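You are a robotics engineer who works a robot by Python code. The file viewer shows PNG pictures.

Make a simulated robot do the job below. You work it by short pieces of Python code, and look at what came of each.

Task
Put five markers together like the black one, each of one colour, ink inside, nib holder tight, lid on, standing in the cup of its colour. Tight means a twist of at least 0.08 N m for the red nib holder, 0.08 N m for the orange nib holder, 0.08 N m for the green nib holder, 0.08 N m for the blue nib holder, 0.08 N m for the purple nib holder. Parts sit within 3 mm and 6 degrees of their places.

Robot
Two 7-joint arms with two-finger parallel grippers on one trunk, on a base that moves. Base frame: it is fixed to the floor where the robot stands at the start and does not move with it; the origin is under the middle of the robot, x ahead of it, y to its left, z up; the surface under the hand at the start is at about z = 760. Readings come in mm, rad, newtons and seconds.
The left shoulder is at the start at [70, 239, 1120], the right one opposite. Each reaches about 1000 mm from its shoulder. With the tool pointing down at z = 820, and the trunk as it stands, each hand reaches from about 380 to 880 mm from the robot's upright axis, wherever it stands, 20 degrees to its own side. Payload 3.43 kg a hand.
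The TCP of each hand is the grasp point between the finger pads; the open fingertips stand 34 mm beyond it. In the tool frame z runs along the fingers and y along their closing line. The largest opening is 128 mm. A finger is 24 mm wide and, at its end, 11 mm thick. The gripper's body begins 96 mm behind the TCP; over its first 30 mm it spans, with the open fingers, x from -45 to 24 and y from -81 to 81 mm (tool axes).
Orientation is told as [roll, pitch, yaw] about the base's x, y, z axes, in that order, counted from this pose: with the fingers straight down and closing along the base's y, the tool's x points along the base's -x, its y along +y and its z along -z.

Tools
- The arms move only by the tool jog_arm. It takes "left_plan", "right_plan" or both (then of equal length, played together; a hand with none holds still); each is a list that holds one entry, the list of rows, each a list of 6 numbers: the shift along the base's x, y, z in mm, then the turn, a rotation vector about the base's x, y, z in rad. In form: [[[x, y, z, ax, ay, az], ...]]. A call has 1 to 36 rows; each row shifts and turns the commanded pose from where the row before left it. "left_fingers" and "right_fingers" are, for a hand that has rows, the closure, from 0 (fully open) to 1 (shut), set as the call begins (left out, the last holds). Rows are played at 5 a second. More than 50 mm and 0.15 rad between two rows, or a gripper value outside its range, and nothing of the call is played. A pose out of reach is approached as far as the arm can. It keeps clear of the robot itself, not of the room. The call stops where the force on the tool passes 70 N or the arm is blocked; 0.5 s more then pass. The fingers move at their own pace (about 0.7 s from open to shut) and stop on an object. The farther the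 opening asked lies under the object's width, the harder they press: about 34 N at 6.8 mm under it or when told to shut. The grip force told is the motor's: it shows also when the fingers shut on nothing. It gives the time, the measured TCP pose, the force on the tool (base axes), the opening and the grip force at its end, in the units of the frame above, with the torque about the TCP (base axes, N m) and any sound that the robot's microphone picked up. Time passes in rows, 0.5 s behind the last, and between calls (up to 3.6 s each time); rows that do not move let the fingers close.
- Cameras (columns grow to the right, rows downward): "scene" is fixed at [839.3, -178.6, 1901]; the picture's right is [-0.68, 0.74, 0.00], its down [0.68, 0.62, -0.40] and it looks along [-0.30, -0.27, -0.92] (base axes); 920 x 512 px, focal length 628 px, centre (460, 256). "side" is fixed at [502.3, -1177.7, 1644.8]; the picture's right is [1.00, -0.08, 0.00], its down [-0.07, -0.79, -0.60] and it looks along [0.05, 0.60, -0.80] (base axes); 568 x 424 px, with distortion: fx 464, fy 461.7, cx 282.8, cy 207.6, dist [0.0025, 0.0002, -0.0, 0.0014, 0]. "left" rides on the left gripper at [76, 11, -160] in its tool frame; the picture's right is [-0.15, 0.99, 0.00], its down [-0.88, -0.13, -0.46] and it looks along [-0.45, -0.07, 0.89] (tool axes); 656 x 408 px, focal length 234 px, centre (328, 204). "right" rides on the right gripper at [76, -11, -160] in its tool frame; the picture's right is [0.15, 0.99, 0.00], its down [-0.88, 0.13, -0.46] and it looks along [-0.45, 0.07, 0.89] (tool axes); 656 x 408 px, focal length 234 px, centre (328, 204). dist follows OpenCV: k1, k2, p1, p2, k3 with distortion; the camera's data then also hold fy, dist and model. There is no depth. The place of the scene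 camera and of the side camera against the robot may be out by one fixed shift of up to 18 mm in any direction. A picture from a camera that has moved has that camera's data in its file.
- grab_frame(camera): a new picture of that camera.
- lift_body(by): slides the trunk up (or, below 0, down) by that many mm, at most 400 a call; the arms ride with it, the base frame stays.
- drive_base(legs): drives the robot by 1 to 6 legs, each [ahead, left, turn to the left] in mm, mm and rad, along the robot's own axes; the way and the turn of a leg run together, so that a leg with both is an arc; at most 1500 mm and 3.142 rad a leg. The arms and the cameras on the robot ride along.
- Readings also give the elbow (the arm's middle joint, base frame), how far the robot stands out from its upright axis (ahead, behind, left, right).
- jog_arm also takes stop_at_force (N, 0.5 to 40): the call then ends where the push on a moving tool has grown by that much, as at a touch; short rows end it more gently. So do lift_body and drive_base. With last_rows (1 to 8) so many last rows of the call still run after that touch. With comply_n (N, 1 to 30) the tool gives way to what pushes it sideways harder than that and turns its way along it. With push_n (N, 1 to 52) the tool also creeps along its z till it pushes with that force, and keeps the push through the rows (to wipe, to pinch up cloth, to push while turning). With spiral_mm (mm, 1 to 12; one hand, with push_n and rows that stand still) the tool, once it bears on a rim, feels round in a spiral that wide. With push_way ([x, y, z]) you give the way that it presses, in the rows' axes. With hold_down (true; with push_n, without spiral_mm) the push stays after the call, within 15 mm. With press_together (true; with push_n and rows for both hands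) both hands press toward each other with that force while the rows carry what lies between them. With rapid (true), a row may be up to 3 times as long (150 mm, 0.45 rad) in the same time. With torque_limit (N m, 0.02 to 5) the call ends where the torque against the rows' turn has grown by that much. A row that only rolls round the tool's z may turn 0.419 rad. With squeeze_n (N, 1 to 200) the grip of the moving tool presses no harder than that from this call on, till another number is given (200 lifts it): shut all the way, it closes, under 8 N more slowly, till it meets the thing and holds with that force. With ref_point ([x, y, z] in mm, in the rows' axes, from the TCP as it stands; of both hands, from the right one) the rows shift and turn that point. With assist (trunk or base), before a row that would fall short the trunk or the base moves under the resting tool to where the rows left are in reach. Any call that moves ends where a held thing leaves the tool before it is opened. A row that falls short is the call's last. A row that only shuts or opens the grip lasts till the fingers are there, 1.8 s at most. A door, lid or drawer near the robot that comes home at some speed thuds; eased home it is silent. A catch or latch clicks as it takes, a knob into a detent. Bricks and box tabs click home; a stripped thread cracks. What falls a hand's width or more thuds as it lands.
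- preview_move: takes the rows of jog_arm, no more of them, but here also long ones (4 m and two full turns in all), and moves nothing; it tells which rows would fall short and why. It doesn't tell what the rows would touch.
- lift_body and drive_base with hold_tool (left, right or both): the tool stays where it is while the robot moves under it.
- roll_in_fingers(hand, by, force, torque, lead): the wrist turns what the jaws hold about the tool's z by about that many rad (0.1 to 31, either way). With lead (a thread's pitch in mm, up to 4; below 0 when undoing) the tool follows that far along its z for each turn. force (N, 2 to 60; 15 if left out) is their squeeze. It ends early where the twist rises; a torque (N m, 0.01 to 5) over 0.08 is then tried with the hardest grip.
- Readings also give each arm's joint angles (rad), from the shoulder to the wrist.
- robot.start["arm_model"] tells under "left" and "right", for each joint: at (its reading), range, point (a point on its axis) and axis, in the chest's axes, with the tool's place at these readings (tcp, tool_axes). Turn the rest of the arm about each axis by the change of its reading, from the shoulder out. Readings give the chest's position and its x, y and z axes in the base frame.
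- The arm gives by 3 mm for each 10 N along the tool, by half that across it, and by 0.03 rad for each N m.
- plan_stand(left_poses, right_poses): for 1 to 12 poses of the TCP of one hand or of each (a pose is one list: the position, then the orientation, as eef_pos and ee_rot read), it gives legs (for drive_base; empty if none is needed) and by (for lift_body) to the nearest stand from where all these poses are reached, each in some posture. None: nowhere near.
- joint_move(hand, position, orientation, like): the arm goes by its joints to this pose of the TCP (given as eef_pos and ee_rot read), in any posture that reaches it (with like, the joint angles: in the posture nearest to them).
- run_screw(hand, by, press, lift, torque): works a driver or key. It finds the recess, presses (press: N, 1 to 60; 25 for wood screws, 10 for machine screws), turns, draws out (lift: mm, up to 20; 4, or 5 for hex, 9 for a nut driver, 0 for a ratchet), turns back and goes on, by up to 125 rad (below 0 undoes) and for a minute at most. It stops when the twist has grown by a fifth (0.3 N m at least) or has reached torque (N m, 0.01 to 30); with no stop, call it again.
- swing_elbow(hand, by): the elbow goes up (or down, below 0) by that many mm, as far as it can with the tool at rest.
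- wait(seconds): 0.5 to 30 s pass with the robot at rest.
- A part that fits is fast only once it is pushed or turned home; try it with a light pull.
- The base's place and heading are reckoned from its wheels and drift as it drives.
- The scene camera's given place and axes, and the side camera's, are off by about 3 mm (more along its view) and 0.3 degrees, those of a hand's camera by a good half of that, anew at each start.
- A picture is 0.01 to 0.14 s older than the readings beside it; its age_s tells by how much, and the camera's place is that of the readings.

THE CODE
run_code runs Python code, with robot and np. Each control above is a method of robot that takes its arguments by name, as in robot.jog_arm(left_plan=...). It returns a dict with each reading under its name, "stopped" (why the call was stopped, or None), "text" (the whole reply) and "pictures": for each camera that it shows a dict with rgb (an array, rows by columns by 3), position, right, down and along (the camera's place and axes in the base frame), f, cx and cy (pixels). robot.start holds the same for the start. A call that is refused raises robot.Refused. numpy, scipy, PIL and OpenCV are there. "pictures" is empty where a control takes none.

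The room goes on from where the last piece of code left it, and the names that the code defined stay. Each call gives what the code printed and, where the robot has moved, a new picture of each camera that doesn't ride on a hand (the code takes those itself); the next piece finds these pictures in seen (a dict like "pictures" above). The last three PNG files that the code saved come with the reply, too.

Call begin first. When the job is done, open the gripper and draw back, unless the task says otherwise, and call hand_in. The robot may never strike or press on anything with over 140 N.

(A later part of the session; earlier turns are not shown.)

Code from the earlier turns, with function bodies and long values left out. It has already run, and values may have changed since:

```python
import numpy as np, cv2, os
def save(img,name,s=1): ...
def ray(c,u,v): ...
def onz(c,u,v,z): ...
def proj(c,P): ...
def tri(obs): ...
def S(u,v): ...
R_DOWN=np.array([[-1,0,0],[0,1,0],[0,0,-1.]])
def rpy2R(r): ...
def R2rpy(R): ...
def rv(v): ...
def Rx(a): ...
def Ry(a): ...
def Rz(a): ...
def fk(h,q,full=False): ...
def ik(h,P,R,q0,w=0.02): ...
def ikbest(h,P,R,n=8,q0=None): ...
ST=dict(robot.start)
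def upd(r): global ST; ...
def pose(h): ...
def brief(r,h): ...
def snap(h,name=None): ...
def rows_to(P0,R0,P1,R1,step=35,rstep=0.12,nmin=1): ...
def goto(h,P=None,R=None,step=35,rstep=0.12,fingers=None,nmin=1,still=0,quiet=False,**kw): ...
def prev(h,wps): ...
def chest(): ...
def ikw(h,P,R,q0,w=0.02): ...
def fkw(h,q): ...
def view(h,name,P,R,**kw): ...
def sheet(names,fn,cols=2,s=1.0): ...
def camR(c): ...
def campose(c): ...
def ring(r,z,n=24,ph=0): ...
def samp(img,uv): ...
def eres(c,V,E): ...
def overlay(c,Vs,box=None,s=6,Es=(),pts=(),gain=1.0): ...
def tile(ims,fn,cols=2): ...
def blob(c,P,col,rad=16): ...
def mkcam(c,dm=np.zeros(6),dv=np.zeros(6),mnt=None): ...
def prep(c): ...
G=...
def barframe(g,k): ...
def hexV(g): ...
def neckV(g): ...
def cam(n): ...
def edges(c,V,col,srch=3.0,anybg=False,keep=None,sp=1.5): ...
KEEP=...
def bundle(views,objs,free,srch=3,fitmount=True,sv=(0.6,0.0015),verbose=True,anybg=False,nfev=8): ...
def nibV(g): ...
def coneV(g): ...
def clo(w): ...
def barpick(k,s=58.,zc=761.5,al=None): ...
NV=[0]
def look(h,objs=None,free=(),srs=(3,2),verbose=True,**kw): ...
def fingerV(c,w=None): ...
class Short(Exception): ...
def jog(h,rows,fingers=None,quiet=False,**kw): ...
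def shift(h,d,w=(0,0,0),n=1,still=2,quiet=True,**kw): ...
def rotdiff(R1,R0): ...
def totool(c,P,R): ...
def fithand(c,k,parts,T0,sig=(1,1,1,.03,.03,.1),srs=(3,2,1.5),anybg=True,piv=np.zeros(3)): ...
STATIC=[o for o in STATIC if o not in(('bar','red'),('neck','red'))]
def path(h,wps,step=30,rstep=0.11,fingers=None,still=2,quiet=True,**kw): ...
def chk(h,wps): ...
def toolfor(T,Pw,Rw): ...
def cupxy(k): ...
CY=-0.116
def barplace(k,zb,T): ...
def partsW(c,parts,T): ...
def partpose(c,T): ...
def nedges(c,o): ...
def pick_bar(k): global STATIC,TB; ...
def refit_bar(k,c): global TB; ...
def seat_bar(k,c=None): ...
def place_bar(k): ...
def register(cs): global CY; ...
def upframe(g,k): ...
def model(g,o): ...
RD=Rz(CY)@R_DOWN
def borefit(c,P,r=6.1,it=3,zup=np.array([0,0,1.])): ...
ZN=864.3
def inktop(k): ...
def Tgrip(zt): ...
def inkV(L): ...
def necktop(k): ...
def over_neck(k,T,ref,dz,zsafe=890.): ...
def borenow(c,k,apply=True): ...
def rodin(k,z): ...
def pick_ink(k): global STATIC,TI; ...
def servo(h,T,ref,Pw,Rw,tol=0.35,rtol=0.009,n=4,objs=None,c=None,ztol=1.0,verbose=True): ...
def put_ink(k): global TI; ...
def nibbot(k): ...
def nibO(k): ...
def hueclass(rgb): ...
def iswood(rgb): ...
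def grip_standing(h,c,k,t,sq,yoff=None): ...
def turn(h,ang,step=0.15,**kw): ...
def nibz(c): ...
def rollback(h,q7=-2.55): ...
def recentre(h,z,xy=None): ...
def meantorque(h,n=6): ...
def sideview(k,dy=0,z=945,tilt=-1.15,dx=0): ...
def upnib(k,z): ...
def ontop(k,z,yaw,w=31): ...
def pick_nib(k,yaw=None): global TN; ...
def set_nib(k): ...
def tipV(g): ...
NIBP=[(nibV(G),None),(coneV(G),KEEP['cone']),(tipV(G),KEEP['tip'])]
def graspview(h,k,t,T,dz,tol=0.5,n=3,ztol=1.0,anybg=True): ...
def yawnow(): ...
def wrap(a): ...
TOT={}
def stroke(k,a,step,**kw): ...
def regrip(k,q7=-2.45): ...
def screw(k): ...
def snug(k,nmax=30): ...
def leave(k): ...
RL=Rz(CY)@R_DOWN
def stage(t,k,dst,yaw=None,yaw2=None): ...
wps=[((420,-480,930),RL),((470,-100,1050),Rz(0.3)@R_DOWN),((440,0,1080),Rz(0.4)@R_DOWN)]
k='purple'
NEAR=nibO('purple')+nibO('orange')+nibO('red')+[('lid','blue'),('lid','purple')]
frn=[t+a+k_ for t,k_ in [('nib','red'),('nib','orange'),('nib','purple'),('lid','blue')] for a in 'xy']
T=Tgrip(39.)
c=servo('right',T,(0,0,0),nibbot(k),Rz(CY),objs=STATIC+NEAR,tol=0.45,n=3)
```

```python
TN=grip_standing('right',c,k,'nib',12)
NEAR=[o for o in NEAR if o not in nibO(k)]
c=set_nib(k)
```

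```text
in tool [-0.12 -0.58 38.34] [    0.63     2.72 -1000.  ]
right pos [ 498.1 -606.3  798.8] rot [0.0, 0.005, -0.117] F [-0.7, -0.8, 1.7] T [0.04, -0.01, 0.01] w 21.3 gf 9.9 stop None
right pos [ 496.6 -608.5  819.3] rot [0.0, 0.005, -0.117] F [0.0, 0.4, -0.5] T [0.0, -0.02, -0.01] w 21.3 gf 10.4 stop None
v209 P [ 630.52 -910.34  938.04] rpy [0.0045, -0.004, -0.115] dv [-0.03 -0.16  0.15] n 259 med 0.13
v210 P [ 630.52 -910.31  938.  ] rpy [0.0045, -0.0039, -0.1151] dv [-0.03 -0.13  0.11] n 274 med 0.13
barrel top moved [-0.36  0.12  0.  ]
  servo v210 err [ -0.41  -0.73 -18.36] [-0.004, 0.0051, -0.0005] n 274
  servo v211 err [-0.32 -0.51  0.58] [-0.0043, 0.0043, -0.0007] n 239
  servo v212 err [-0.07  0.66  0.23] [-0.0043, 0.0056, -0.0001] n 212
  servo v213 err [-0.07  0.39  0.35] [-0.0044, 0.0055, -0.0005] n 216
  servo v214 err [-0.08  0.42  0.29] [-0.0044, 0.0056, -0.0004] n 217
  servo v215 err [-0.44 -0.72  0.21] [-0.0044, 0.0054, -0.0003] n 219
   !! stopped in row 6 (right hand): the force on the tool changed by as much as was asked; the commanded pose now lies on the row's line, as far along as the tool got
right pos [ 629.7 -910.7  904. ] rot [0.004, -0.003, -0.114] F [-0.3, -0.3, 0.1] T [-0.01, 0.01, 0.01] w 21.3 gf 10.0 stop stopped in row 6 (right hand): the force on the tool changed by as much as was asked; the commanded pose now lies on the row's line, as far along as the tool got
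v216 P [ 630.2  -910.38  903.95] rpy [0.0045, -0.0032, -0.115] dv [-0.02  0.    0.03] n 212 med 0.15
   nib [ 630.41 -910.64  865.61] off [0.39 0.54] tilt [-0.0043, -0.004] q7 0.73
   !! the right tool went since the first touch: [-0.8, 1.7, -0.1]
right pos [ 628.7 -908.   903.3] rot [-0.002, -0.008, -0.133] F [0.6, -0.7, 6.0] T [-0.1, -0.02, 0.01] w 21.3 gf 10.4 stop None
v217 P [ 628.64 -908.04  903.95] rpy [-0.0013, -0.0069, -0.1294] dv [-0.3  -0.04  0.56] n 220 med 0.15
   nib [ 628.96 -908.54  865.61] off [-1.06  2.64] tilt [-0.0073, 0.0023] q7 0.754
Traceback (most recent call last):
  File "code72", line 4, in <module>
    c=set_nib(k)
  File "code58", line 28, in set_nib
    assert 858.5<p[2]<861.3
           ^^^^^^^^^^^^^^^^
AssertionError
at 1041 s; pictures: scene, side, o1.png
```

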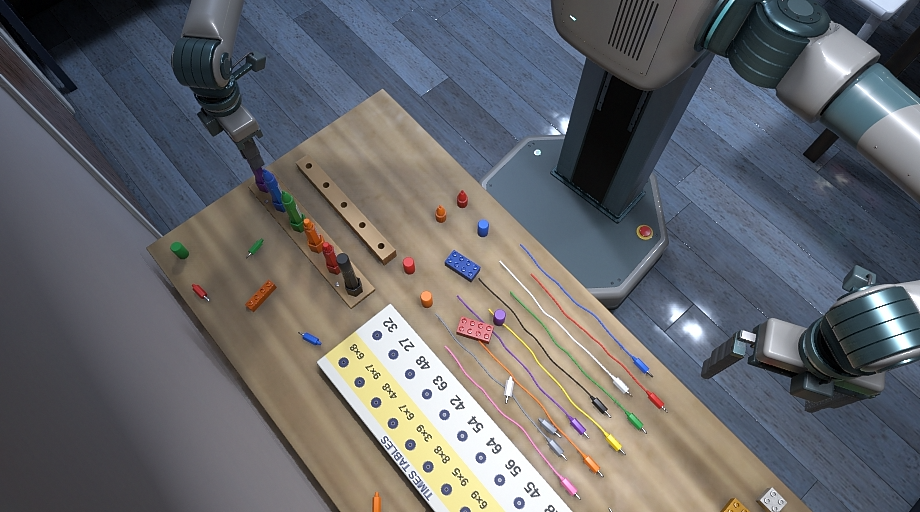

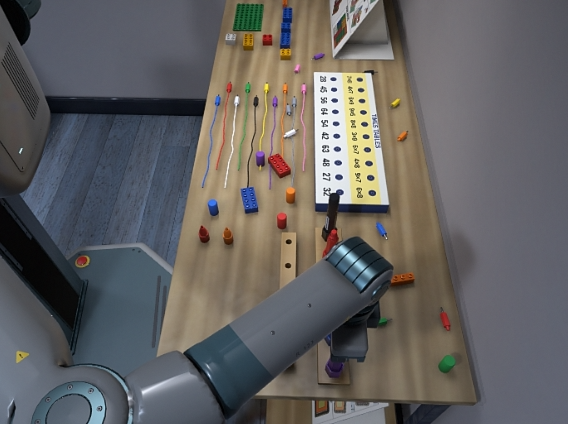

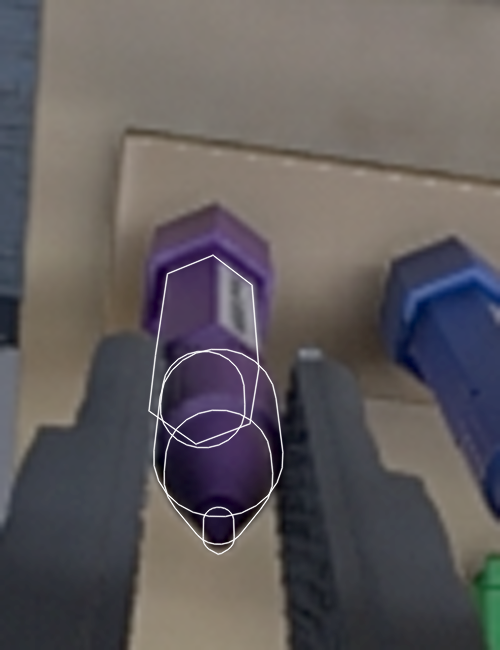

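```python
shift('right',(0,0,4.5))
c=servo('right',TN,(0,0,0),[*cupxy(k),ZN+22],Rz(CY),tol=0.8,n=2)
c=look('right',objs=STATIC+[('up',k)],free=['upx'+k,'upy'+k],srs=(4,3,2));print('barrel top',necktop(k)[:2]-cupxy(k),nedges(c,('up',k)))
im=[overlay(c,partsW(c,NIBP,TN)+[model(G,o) for o in[('up',k),('upneck',k)]],box=[295,125,365,200],s=10,gain=1.7,Es=[E for o,E in c['Es'] if o==('up',k)]),overlay(c,[],box=[295,125,365,200],s=10,gain=1.7)]
tile(im,'o1.png')
```

```text
servo v218 err [ 0.61 -2.58 19.1 ] [-0.0043, 0.0002, -0.0029] n 228
  servo v219 err [ 0.25 -0.5   0.01] [-0.0039, 0.0017, -0.0023] n 245
v220 P [ 629.63 -910.41  924.6 ] rpy [0.0041, -0.0006, -0.1133] dv [-0.2   0.54 -0.11] n 254 med 0.13
barrel top [-15.39   1.96] 6
at 1042 s; pictures: scene, side, o1.png
```

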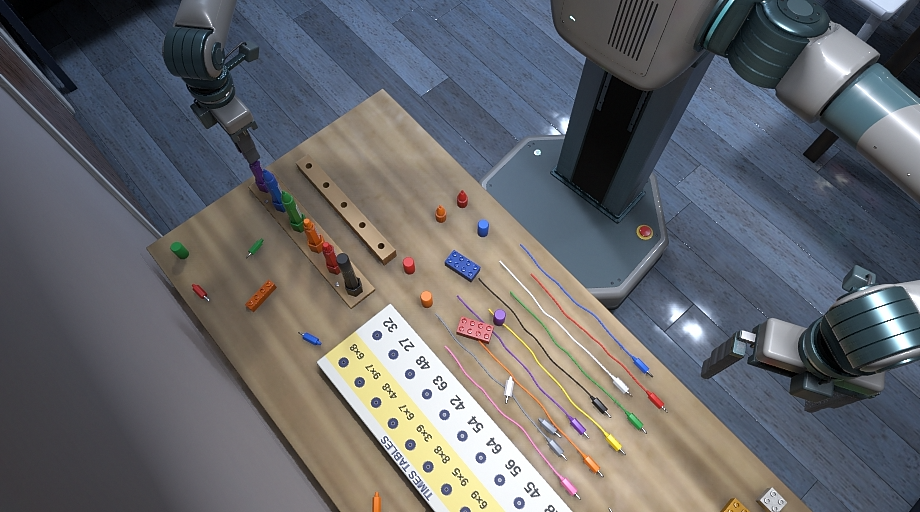

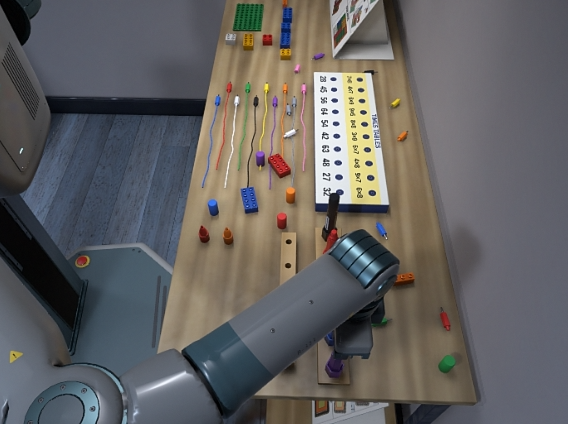

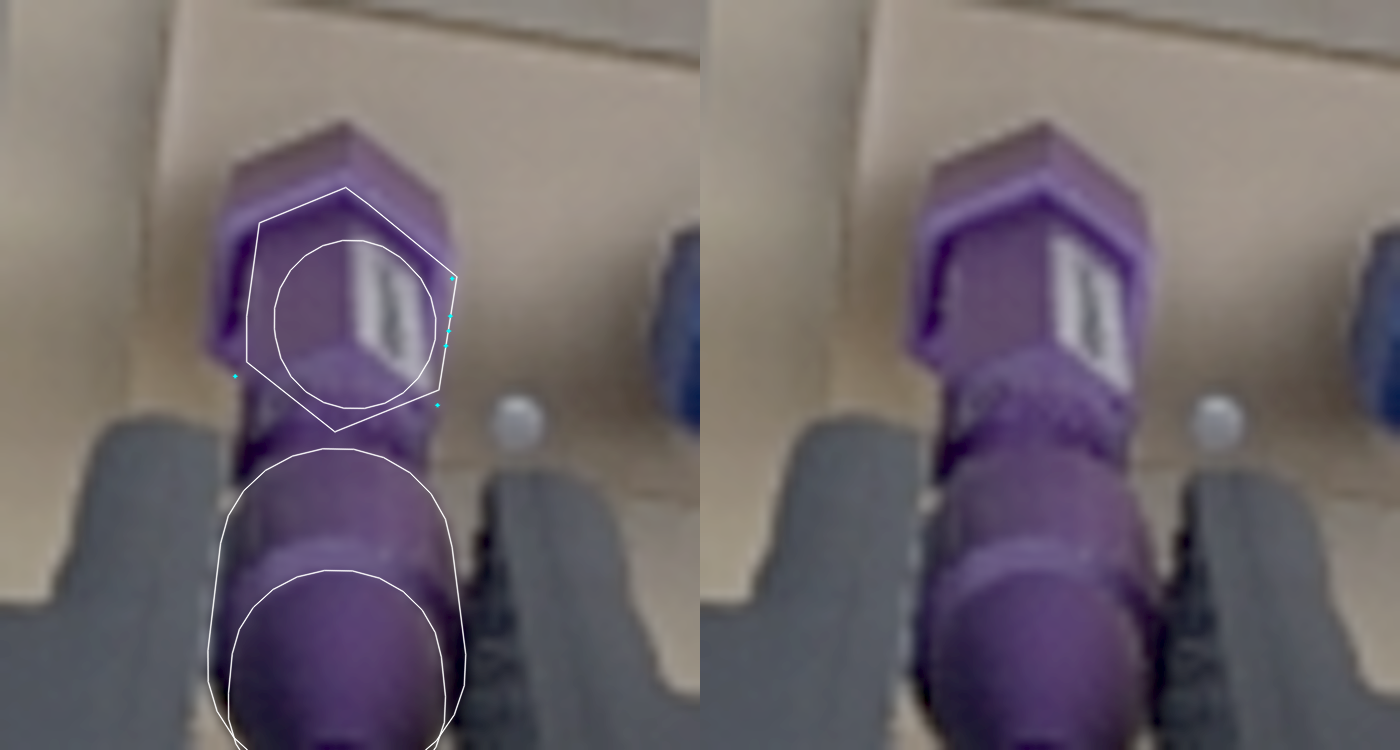

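```python
def measure_up(k,T,dz=75,extra=()):
    """two views at right angles from above the marker, with the part held clear"""
    G['upx'+k],G['upy'+k]=cupxy(k);ns=[]
    P0,R0=pose('right');z=ZN+dz+T[0][2]
    if P0[2]<z-1: goto('right',(P0[0],P0[1],z),R0,quiet=True)
    for yaw,off in((CY-1.5,0),(CY+1.5,0),(CY,0)):
        R=Rz(yaw)@R_DOWN;P=np.array([*cupxy(k),z])-R[:,0]*25
        goto('right',P,R,rstep=0.14,still=2,quiet=True);ns.append(look('right',verbose=False)['name'])
    O=[('up',k)]+list(extra)
    for sr in(3,2,1.5): Es=bundle(ns,STATIC+O,['upx'+k,'upy'+k],sr,fitmount=False,verbose=False)
    print('barrel top off the cup centre',necktop(k)[:2]-cupxy(k),[sum(len(E[0]) for o,E in Es[n] if o in O) for n in ns])
    ims=[]
    for n in ns:
        uv=proj(cam(n),[*cupxy(k),850]);ims.append(overlay(cam(n),[model(G,o) for o in O],box=[uv[0]-25,uv[1]-30,uv[0]+25,uv[1]+30],s=8,gain=1.5,Es=[E for o,E in Es[n] if o in O]))
    tile(ims,'up.png',3)
    assert np.linalg.norm(necktop(k)[:2]-cupxy(k))<2.5
model2=model
def model(g,o):
    t,k=o
    if t=='rod': P,R=upframe(g,k);return np.vstack([ring(g['inkr'],0),ring(g['inkr'],12.5)])@R.T+P
    if t in('upnib','upcone','uptip'):
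        P,R=upframe(g,k);return ({'upnib':nibV,'upcone':coneV,'uptip':tipV}[t](g)-[0,0,g['neckL']])@R.T+P
    return model2(g,o)
KEEP.update(rod=lambda I,J,T:(I>=24)&(J>=24),upnib=lambda I,J,T:~((I<24)&(J<24))&~((I>=24)&(J>=24)),upcone=KEEP['cone'],uptip=KEEP['tip'])
KEEP['up']=lambda I,J,T:((I<6)!=(J<6))&(np.where(I<6,T,1-T)>0.35)
measure_up(k,TN)
```

```text
barrel top off the cup centre [-0.09  0.27] [4, 0, 3]
at 1054 s; pictures: scene, side, up.png
```

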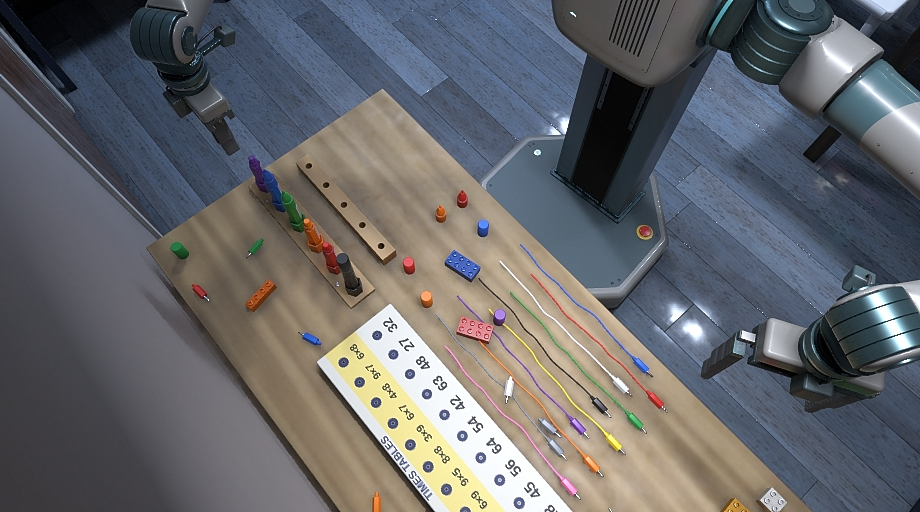

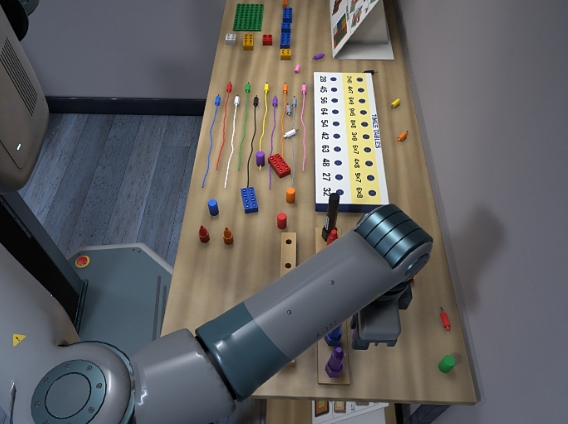

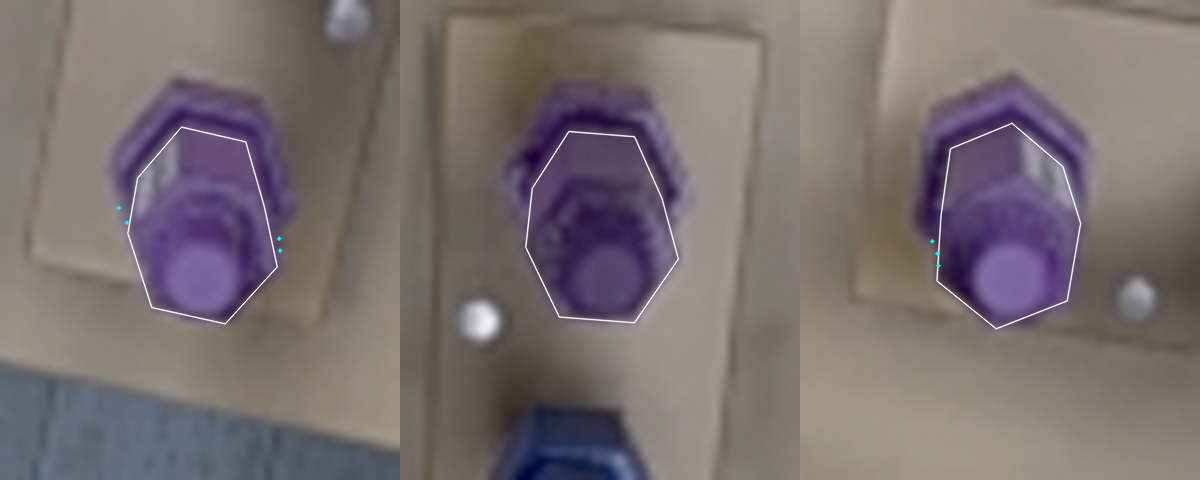

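```python
KEEP['up']=lambda I,J,T:((I>=6)&(J>=6))|(((I<6)!=(J<6))&(np.where(I<6,T,1-T)>0.75))
ns=['v%d'%i for i in range(NV[0]-2,NV[0]+1)];O=[('up',k)]
G['upx'+k],G['upy'+k]=cupxy(k)
for sr in(3,2,1.5): Es=bundle(ns,STATIC+O,['upx'+k,'upy'+k],sr,fitmount=False,verbose=False)
print('barrel top off the cup centre',necktop(k)[:2]-cupxy(k),[sum(len(E[0]) for o,E in Es[n] if o in O) for n in ns])
ims=[]
for n in ns:
    uv=proj(cam(n),[*cupxy(k),850]);ims.append(overlay(cam(n),[model(G,o) for o in O],box=[uv[0]-25,uv[1]-30,uv[0]+25,uv[1]+30],s=8,gain=1.5,Es=[E for o,E in Es[n] if o in O]))
tile(ims,'up.png',3)
def try_seat(k,T,offs,zok=861.6,zup=3.):
    for off in offs:
        c=servo('right',T,(0,0,0),necktop(k)+[off[0],off[1],zup],Rz(CY),tol=0.3,n=4,verbose=False);e=c['pt'][:2]-necktop(k)[:2]
        r=shift('right',(0,0,-9-zup),n=14,still=0,stop_at_force=2.5)
        c=look('right',verbose=False);p,_=partpose(c,T);print('try',off,'start',e,'end',p-necktop(k))
        if p[2]<zok: return c
        shift('right',(0,0,zup))
    return None
c=over_neck(k,TN,(0,0,0),30,zsafe=900)
c=servo('right',TN,(0,0,0),necktop(k)+[0,0,17],Rz(CY),c=c,tol=0.7,n=2)
r=shift('right',(0,0,-14),n=7,still=2,stop_at_force=2.5);assert not r['stopped']
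c=try_seat(k,TN,[(0,0),(0.6,0),(-0.6,0),(0,-0.6),(0,0.6)],zok=862.3)
```

```text
barrel top off the cup centre [0.12 0.46] [18, 15, 17]
v224 P [ 630.46 -911.32  933.15] rpy [0.0035, -0.0055, -0.1197] dv [0.13 0.74 0.45] n 255 med 0.12
  servo v224 err [ -0.62   0.91 -13.51] [-0.0028, 0.0065, 0.0042] n 255
  servo v225 err [0.21 0.48 0.18] [-0.0023, 0.0064, 0.0044] n 252
   !! stopped in row 10 (right hand): the force on the tool changed by as much as was asked; the commanded pose now lies on the row's line, as far along as the tool got
right pos [ 630.9 -912.1  898.9] rot [0.005, -0.004, -0.12] F [-0.3, 0.8, -0.6] T [0.02, 0.1, 0.02] w 21.3 gf 10.2 stop stopped in row 10 (right hand): the force on the tool changed by as much as was asked; the commanded pose now lies on the row's line, as far along as the tool got
try (0, 0) start [-0.06 -0.04] end [ 0.39 -0.65 -2.96]
at 1062 s; pictures: scene, side, up.png
```

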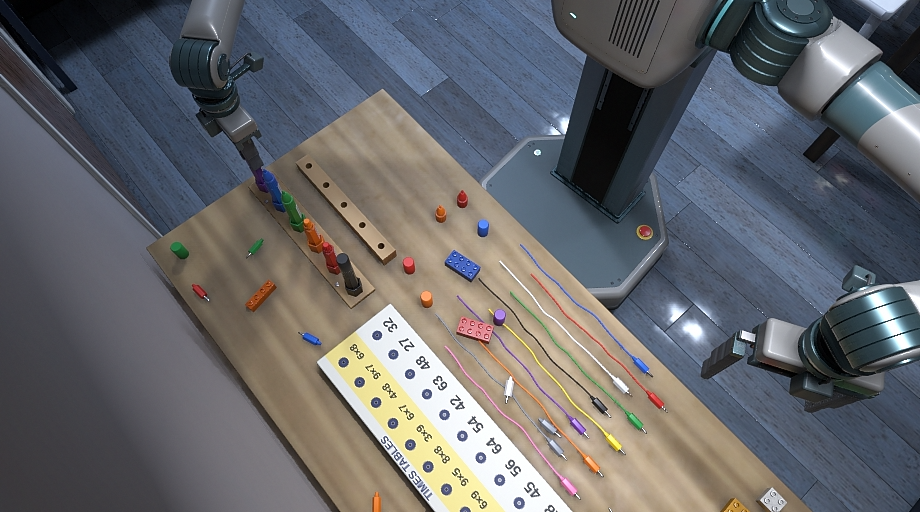

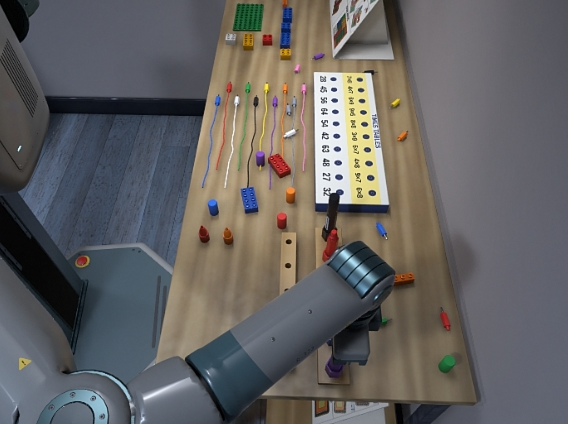

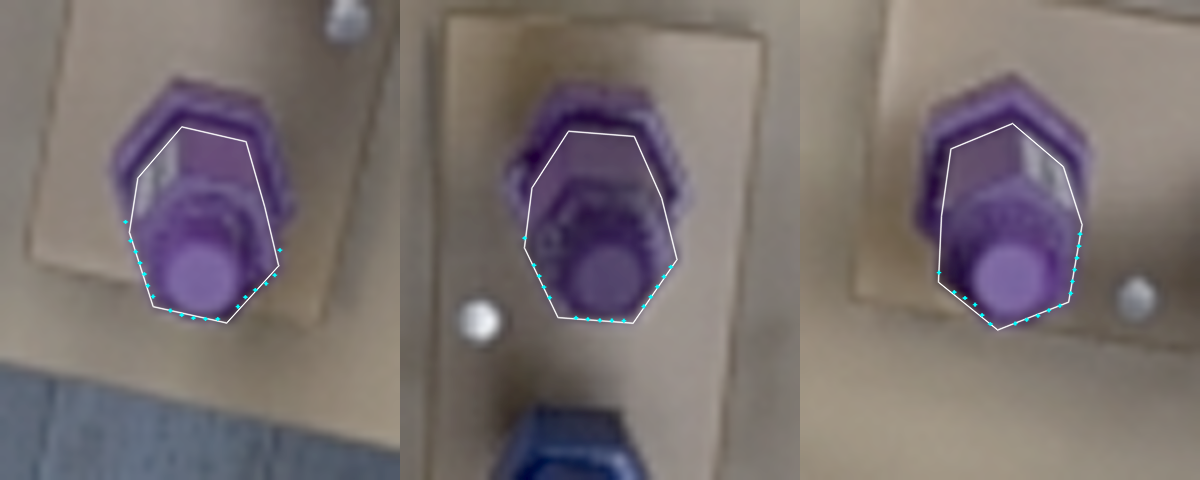

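```python
def snug(k,nmax=30,nhi=5):
    hi=0
    for i in range(nmax):
        r=stroke(k,0.08,0.02,push_n=2)
        T=[r['right_wrist_torque'][2]]+[upd(robot.wait(seconds=0.5))['right_wrist_torque'][2] for _ in range(4)];t=np.mean(T);print('      twist %.3f'%t)
        hi=hi+1 if t>0.075 else 0
        if hi>=nhi or t>0.145: break
    t=meantorque('right',5);print('HELD TWIST',k,t);return t
def screw(k):
    TOT[k]=0
    r=stroke(k,2.5-ST['right_joint angles'][6],0.12,push_n=4,torque_limit=0.1);assert not r['stopped']
    for i in range(3):
        regrip(k);r=stroke(k,4.9,0.15,push_n=3,torque_limit=0.1);assert not r['stopped']
    regrip(k,-2.0)
    r=stroke(k,18.1-TOT[k],0.07,push_n=3,torque_limit=0.09)
screw(k);snug(k)
```

```text
turned 1.77 total 1.77 z 899.9 F [-0.2, -0.1, 3.5] Tz 0.00
   recentre [0.25 0.09 1.58] [0.0009, -0.0076, 0.0]
  turned 4.91 total 6.67 z 896.4 F [1.1, 0.2, 1.6] Tz 0.03
   recentre [0.33 0.35 1.33] [-0.0031, 0.0052, 0.0]
  turned 4.90 total 11.57 z 894.5 F [0.9, -1.8, 2.5] Tz -0.01
   recentre [0.41 0.11 1.69] [-0.0022, -0.0004, -0.0]
  turned 4.90 total 16.47 z 894.2 F [-0.1, -0.5, 1.5] Tz 0.03
   recentre [ 0.46 -0.46  1.89] [0.0039, 0.0005, 0.0]
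  turned 1.63 total 18.10 z 892.5 F [0.1, 1.1, 1.9] Tz 0.01
  turned 0.08 total 18.18 z 892.5 F [0.6, 1.8, 2.4] Tz 0.02
      twist 0.020
  turned 0.08 total 18.26 z 892.5 F [0.3, 0.5, 2.0] Tz 0.02
      twist 0.016
  turned 0.08 total 18.34 z 892.4 F [2.7, 0.9, 2.6] Tz 0.03
      twist 0.024
  turned 0.08 total 18.42 z 892.4 F [-0.7, 0.4, 1.6] Tz 0.03
      twist 0.018
  turned 0.07 total 18.50 z 892.4 F [0.2, 1.1, 2.6] Tz 0.05
      twist 0.020
  turned 0.08 total 18.58 z 892.3 F [1.8, -0.9, 1.9] Tz 0.05
      twist 0.054
  turned 0.08 total 18.66 z 893.8 F [0.7, 0.7, 3.2] Tz 0.11
      twist 0.090
  turned 0.08 total 18.74 z 893.8 F [1.0, 1.4, 2.2] Tz 0.11
      twist 0.104
  turned 0.08 total 18.82 z 893.8 F [1.0, 0.3, 2.4] Tz 0.15
      twist 0.136
  turned 0.08 total 18.90 z 893.7 F [0.9, 1.6, 2.6] Tz 0.12
      twist 0.134
  turned 0.08 total 18.98 z 893.7 F [-0.2, 0.3, 1.8] Tz 0.19
      twist 0.146
   torque z [0.16 0.17 0.13 0.11 0.1 ] mean [0.02, 0.014, 0.134] F [-0.7   0.14  2.06]
HELD TWIST purple 0.134
at 1166 s; pictures: scene, side
```

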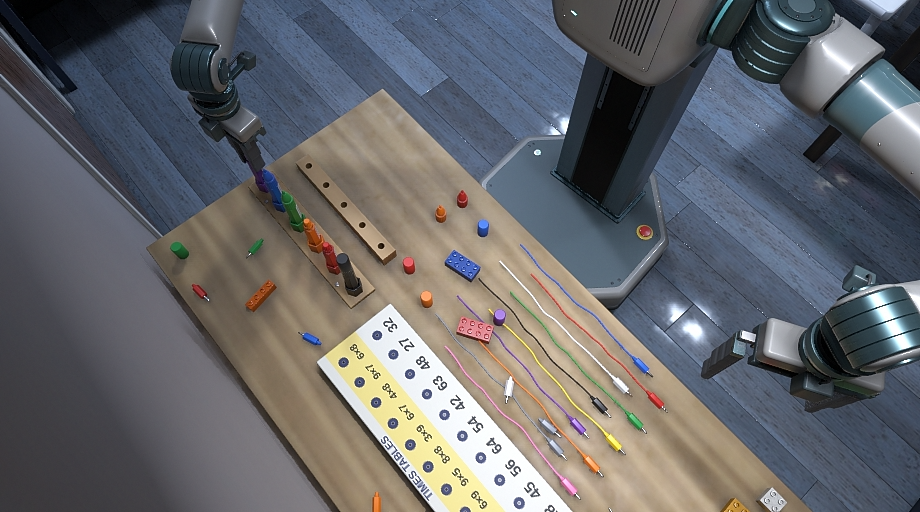

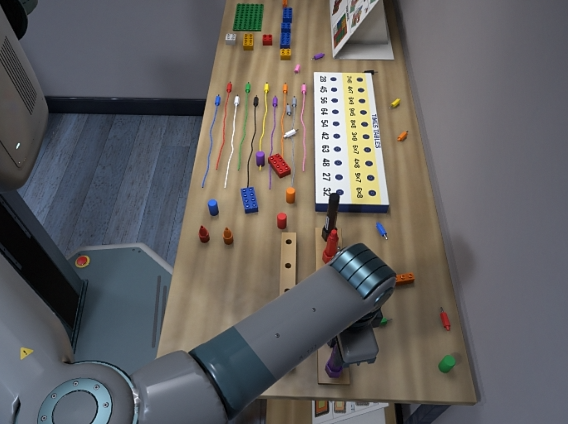

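```python
print(ST['right_gripper_force'])
leave(k)
k='blue'
ontop(k,894,1.2)
jog('right',[[0]*6]*7,fingers=1,squeeze_n=17)
TOT[k]=0
def snug2(k,nmax=10,goal=0.125,step=0.05):
    for i in range(nmax):
        r=stroke(k,step,0.017,push_n=2)
        T=[r['right_wrist_torque'][2]]+[upd(robot.wait(seconds=0.5))['right_wrist_torque'][2] for _ in range(4)];t=np.mean(T);print('      twist %.3f'%t,T)
        if t>goal: break
    return t
snug2(k,8)
```

```text
13.1
   recentre [ 1.33 -1.63 -1.7 ] [-0.0076, -0.0035, -0.0]
   recentre [-0.12  1.1   0.18] [-0.0013, 0.0028, 0.0]
right pos [ 636.2 -851.6  895.3] rot [0.0, 0.0, 1.191] F [-0.1, 0.5, -0.5] T [0.01, 0.02, -0.02] w 21.0 gf 15.2 stop None
  turned 0.04 total 0.04 z 895.1 F [-0.9, -0.5, 2.1] Tz 0.12
      twist 0.130 [0.12, 0.13, 0.14, 0.13, 0.13]
at 1183 s; pictures: scene, side
```

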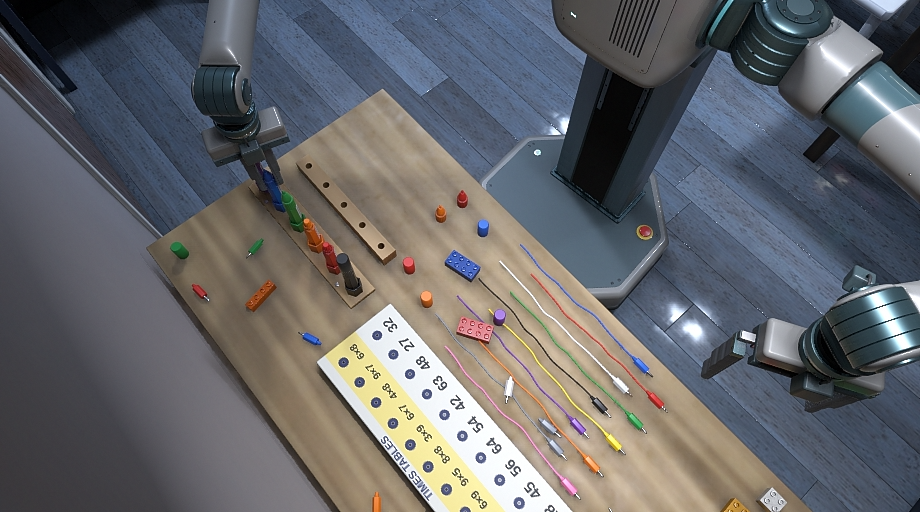

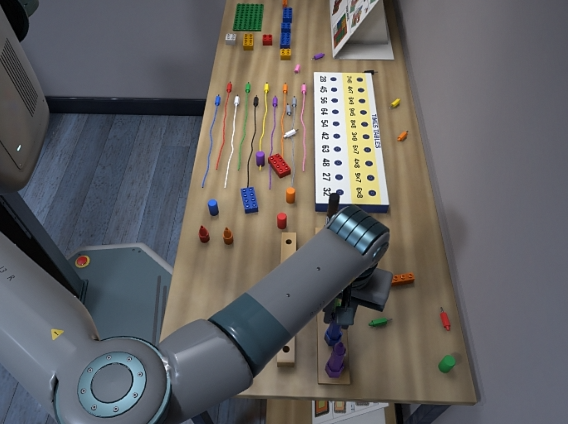

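```python
leave('blue')
def pick2(t,k,yaw=None,sq=12):
    global NEAR,STATIC
    yaw=CY if yaw is None else yaw
    O=nibO(k) if t=='nib' else [('lid',k)];hh=64 if t=='nib' else 36
    T=Tgrip(34+(5. if t=='nib' else 12.));bot=lambda:np.array([G[t+'x'+k],G[t+'y'+k],G['zt']])
    P,R=toolfor(T,bot()+[0,0,hh+8],Rz(yaw));P0,R0=pose('right')
    wps=[((P0[0],P0[1],max(P0[2],985)),R0),((560,-720,985),RD),((P[0]+20,P[1]-30,950),R),(P,R)]
    chk('right',wps+[(P-[0,0,hh+8],R)]);path('right',wps,fingers=clo(38))
    objs=list(dict.fromkeys(STATIC+NEAR+O));fr=[t+'x'+k,t+'y'+k];old=bot()
    c=look('right',objs=objs,free=fr,srs=(4,3,2));ne=sum(nedges(c,o) for o in O);print('moved',bot()-old,'edges',ne);assert ne>=15 and np.linalg.norm(bot()-old)<4
    ns=[c['name']]
    c=servo('right',T,(0,0,0),bot()+[0,0,hh],Rz(yaw),objs=objs,c=c,tol=1.0,n=2,ztol=2);ns.append(c['name'])
    r=shift('right',bot()-c['pt'],n=10,stop_at_force=3);assert not r['stopped']
    c=look('right',objs=objs,verbose=False);ns.append(c['name'])
    for sr in(3,2): bundle(list(dict.fromkeys(ns)),objs,fr,sr,fitmount=False,verbose=False)
    c=servo('right',T,(0,0,0),bot(),Rz(yaw),objs=objs,tol=0.45,n=3)
    save(overlay(c,[model(G,o) for o in O]+fingerV(c),box=[270,110,390,230],s=5,gain=1.7),'o0.png')
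    Tn=grip_standing('right',c,k,t,sq)
    NEAR=[o for o in NEAR if o not in O];STATIC=[o for o in STATIC if o not in O]
    return Tn
def set_nib(k):
    c=over_neck(k,TN,(0,0,0),75,zsafe=940)
    measure_up(k,TN)
    c=over_neck(k,TN,(0,0,0),30,zsafe=890)
    c=servo('right',TN,(0,0,0),necktop(k)+[0,0,17],Rz(CY),c=c,tol=0.7,n=2)
    r=shift('right',(0,0,-14),n=7,still=2,stop_at_force=2.5);assert not r['stopped']
    c=try_seat(k,TN,[(0,0),(0.5,-0.3),(-0.6,-0.3),(0,-0.8),(0,0.6)],zok=862.3);assert c is not None
    save(overlay(c,partsW(c,NIBP,TN)+[model(G,o) for o in[('up',k),('upneck',k)]],box=[285,100,385,230],s=5,gain=1.4),'o1.png')
k='orange';TN=pick2('nib',k);set_nib(k)
```

```text
v236 P [ 438.2  -600.79  870.79] rpy [-0.0007, 0.0007, -0.1182] dv [0.48 0.3  0.34] n 163 med 0.2
moved [-0.2  -0.63  0.  ] edges 42
  servo v236 err [ 0.58  1.52 -7.72] [0.0006, -0.0008, 0.0027] n 163
  servo v237 err [-0.1  -0.09 -0.12] [-0.0012, -0.0023, 0.0028] n 179
  servo v239 err [-0.3  -0.84 -0.98] [-0.0001, -0.0023, 0.0021] n 188
  servo v240 err [ 0.21 -0.3  -0.2 ] [-0.0011, -0.0004, 0.0024] n 193
in tool [-0.24 -0.68 39.2 ] [    0.53     1.09 -1000.  ]
right pos [ 438.5 -597.6  799.1] rot [-0.002, 0.002, -0.118] F [-0.6, -0.8, 0.1] T [0.0, 0.04, 0.03] w 21.5 gf 9.4 stop None
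right pos [ 439.1 -599.7  818. ] rot [0.0, 0.002, -0.118] F [-0.1, 0.1, 0.1] T [-0.01, -0.02, 0.0] w 21.5 gf 10.2 stop None
v241 P [ 651.63 -731.25  978.42] rpy [-0.0004, 0.003, -0.1165] dv [-0.33  0.35 -0.16] n 245 med 0.16
barrel top off the cup centre [-0.62  0.17] [14, 14, 16]
v245 P [ 648.79 -731.44  934.52] rpy [0.0025, -0.0062, -0.11] dv [-0.42  0.71 -0.02] n 278 med 0.15
  servo v245 err [  0.96  -0.15 -14.03] [-0.0017, 0.007, -0.0055] n 278
  servo v246 err [-0.57  0.21 -0.37] [-0.002, 0.0064, -0.0057] n 287
   !! stopped in row 11 (right hand): the force on the tool changed by as much as was asked; the commanded pose now lies on the row's line, as far along as the tool got
right pos [ 651.3 -731.2  900.2] rot [-0.005, -0.001, -0.118] F [-0.1, -0.5, 0.1] T [-0.03, -0.01, -0.02] w 21.5 gf 9.7 stop stopped in row 11 (right hand): the force on the tool changed by as much as was asked; the commanded pose now lies on the row's line, as far along as the tool got
try (0, 0) start [-0.05 -0.19] end [ 0.76  0.25 -3.32]
at 1225 s; pictures: scene, side, o0.png, up.png, o1.png
```

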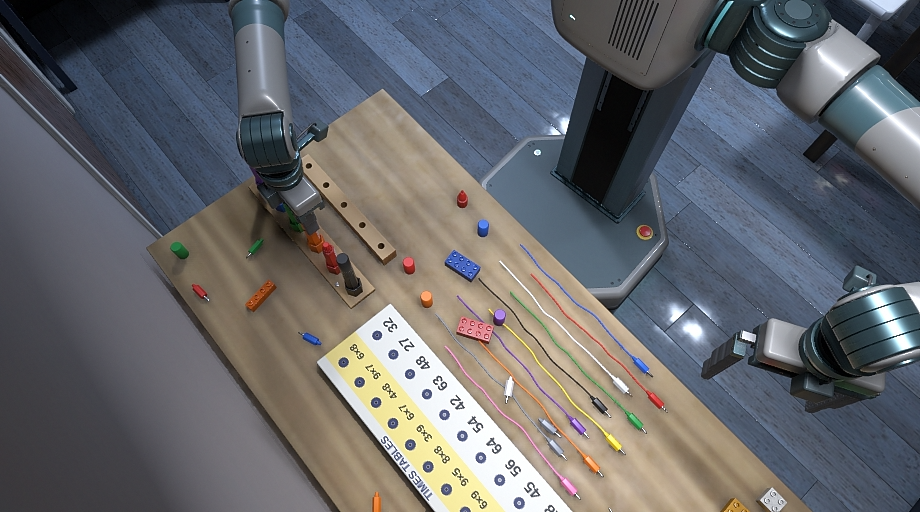

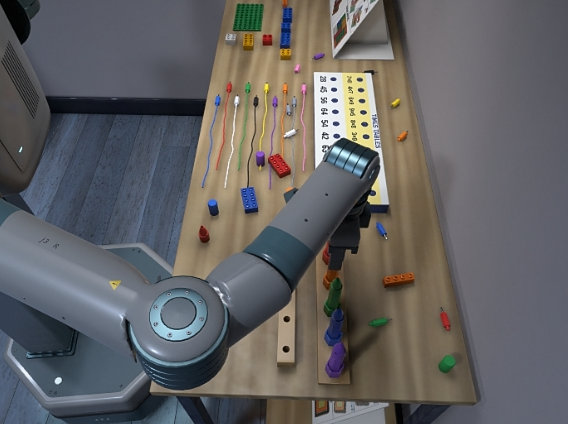

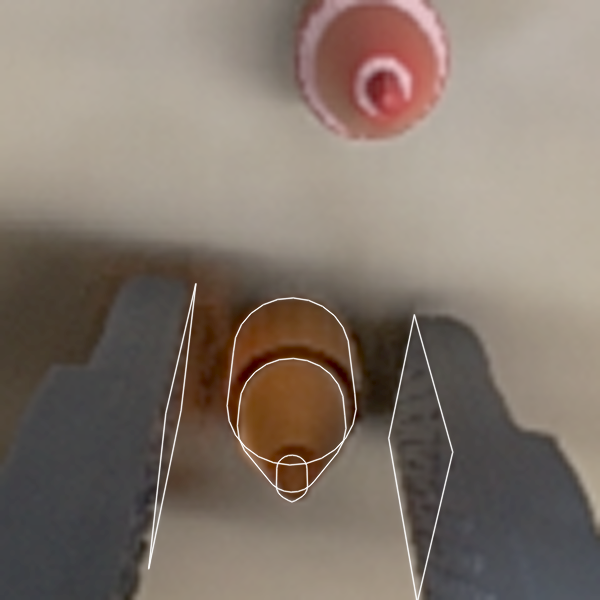

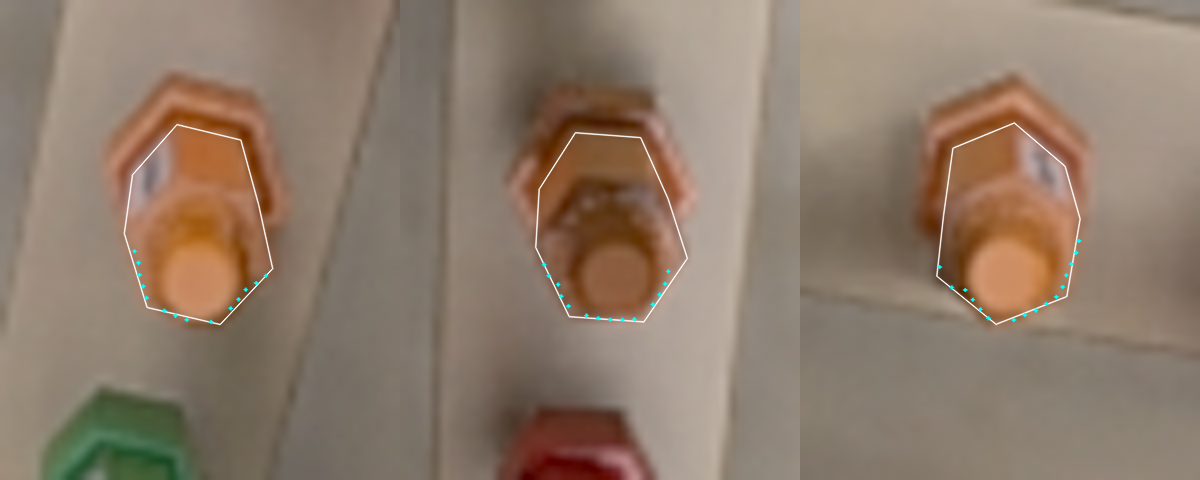

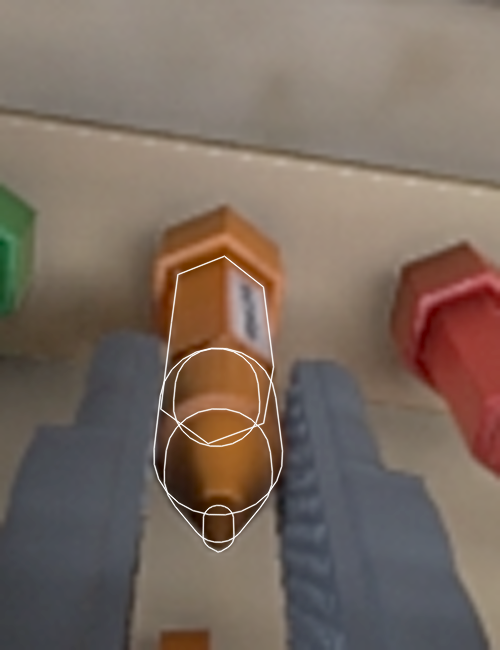

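```python
def regrip(k,q7=-2.45,sq=14):
    rollback('right',q7)
    if ST['right_elbow'][2]<1150: upd(robot.swing_elbow(hand='right',by=60))
    recentre('right',859.6-min(TOT[k],18.8)*1.5/6.283+39)
    jog('right',[[0]*6]*6,fingers=1,squeeze_n=sq,quiet=True);assert 20<ST['right_grip_width']<22
def screw(k):
    TOT[k]=0
    r=stroke(k,2.5-ST['right_joint angles'][6],0.12,push_n=4,torque_limit=0.1);assert not r['stopped']
    for i in range(3):
        regrip(k);r=stroke(k,4.9,0.15,push_n=3,torque_limit=0.1);assert not r['stopped']
    regrip(k,-2.0,16)
    r=stroke(k,18.25-TOT[k],0.07,push_n=3,torque_limit=0.09)
screw(k);snug2(k,12,goal=0.122,step=0.07)
```

```text
turned 1.47 total 1.47 z 899.6 F [-0.1, -0.3, 2.9] Tz -0.02
   recentre [1.36 0.21 0.55] [0.0052, -0.001, 0.0]
  turned 4.90 total 6.37 z 896.8 F [-0.6, -0.7, 2.4] Tz 0.02
   recentre [ 0.21 -0.28  2.23] [0.0015, 0.0009, 0.0]
  turned 4.90 total 11.27 z 895.4 F [-0.1, -0.3, 3.9] Tz 0.00
   recentre [ 0.61 -0.35  1.36] [0.0015, -0.0013, 0.0]
  turned 4.90 total 16.17 z 894.0 F [-0.1, 0.3, 2.2] Tz 0.00
   recentre [-1.13  0.92  0.82] [0.006, -0.0002, 0.0]
  turned 2.08 total 18.25 z 893.6 F [-0.4, -0.2, 2.1] Tz -0.01
  turned 0.07 total 18.32 z 893.6 F [-0.9, 0.3, 1.9] Tz 0.03
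      twist 0.020 [0.03, 0.04, 0.0, 0.05, -0.02]
  turned 0.07 total 18.39 z 893.5 F [0.0, 0.3, 2.4] Tz 0.04
      twist 0.022 [0.04, 0.02, -0.01, 0.02, 0.04]
  turned 0.07 total 18.46 z 893.5 F [0.2, -0.2, 2.1] Tz 0.02
      twist 0.012 [0.02, 0.0, 0.02, -0.01, 0.03]
  turned 0.07 total 18.53 z 893.5 F [0.3, 0.4, 2.4] Tz 0.03
      twist 0.032 [0.03, 0.02, 0.03, 0.05, 0.03]
  turned 0.07 total 18.60 z 893.5 F [1.0, 0.9, 3.0] Tz 0.08
      twist 0.070 [0.08, 0.07, 0.09, 0.05, 0.06]
  turned 0.07 total 18.67 z 893.5 F [0.4, -0.1, 1.9] Tz 0.09
      twist 0.070 [0.09, 0.04, 0.07, 0.06, 0.09]
  turned 0.07 total 18.74 z 893.4 F [1.2, 1.2, 2.5] Tz 0.09
      twist 0.084 [0.09, 0.1, 0.05, 0.1, 0.08]
  turned 0.07 total 18.81 z 893.4 F [-0.7, 0.0, 1.9] Tz 0.13
      twist 0.122 [0.13, 0.11, 0.13, 0.13, 0.11]
  turned 0.07 total 18.88 z 893.4 F [-0.3, -0.6, 3.1] Tz 0.15
      twist 0.136 [0.15, 0.12, 0.14, 0.1, 0.17]
at 1321 s; pictures: scene, side
```

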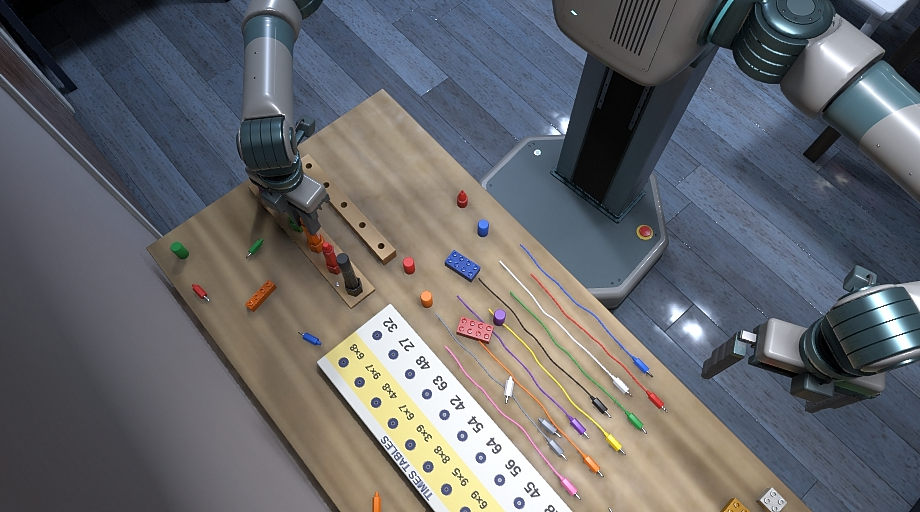

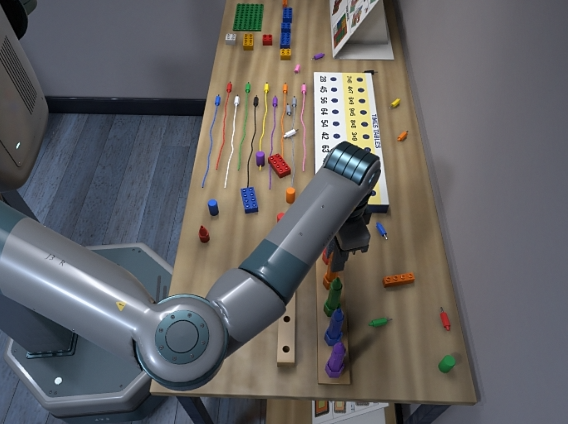

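```python
leave('orange')
k='red';TN=pick2('nib',k);set_nib(k)
```

```text
v257 P [ 385.04 -590.23  871.56] rpy [-0.0007, -0.0024, -0.1144] dv [ 0.1   0.56 -0.05] n 96 med 0.17
moved [ 0.02 -0.35  0.  ] edges 32
  servo v257 err [-0.25  0.64 -8.49] [0.001, 0.0023, -0.0011] n 96
  servo v258 err [-0.54 -0.07  0.8 ] [-0.0011, 0.0024, -0.0025] n 90
  servo v260 err [0.96 0.53 0.1 ] [-0.0003, 0.0023, -0.0023] n 67
  servo v261 err [ 0.02 -0.52  0.15] [-0.0009, 0.0016, -0.0018] n 70
  servo v262 err [-0.05 -0.52  0.08] [-0.001, 0.0017, -0.0017] n 67
  servo v263 err [ 0.91  0.3  -0.7 ] [-0.0001, 0.0016, -0.001] n 70
in tool [-0.87 -0.   39.7 ] [   -1.57     0.26 -1000.  ]
right pos [ 383.2 -588.5  799.7] rot [0.0, -0.003, -0.113] F [-0.8, -0.9, -0.4] T [0.01, -0.01, 0.03] w 20.7 gf 9.5 stop None
right pos [ 384.1 -589.2  819.4] rot [0.0, -0.003, -0.113] F [0.5, 0.7, -0.1] T [0.03, 0.0, 0.0] w 20.7 gf 10.1 stop None
v264 P [ 657.43 -671.37  979.33] rpy [0.0018, 0.0011, -0.1125] dv [-0.57  0.76 -0.  ] n 260 med 0.15
barrel top off the cup centre [0.25 0.14] [17, 17, 18]
v268 P [ 656.6  -670.23  933.45] rpy [-0.0091, -0.0016, -0.1145] dv [-0.15  0.91  0.02] n 261 med 0.15
  servo v268 err [  0.82  -1.08 -12.46] [0.0091, -0.001, -0.001] n 261
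  servo v269 err [-0.06 -0.35 -0.66] [-0.0024, -0.0024, -0.0012] n 268
   !! stopped in row 7 (right hand): the force on the tool changed by as much as was asked; the commanded pose now lies on the row's line, as far along as the tool got
right pos [ 657.6 -672.4  902.5] rot [0.001, 0.002, -0.114] F [-0.7, 0.5, 1.0] T [0.01, 0.02, -0.01] w 20.7 gf 9.6 stop stopped in row 7 (right hand): the force on the tool changed by as much as was asked; the commanded pose now lies on the row's line, as far along as the tool got
try (0, 0) start [-0.15  0.13] end [-0.31  0.67  0.08]
   !! stopped in row 12 (right hand): the force on the tool changed by as much as was asked; the commanded pose now lies on the row's line, as far along as the tool got
right pos [ 658.1 -671.2  900.7] rot [0.001, 0.002, -0.114] F [-1.2, -0.8, 0.9] T [-0.06, 0.02, 0.0] w 20.7 gf 10.2 stop stopped in row 12 (right hand): the force on the tool changed by as much as was asked; the commanded pose now lies on the row's line, as far along as the tool got
try (0.5, -0.3) start [ 0.55 -0.19] end [ 0.97 -0.24 -3.55]
at 1364 s; pictures: scene, side, o0.png, up.png, o1.png
```

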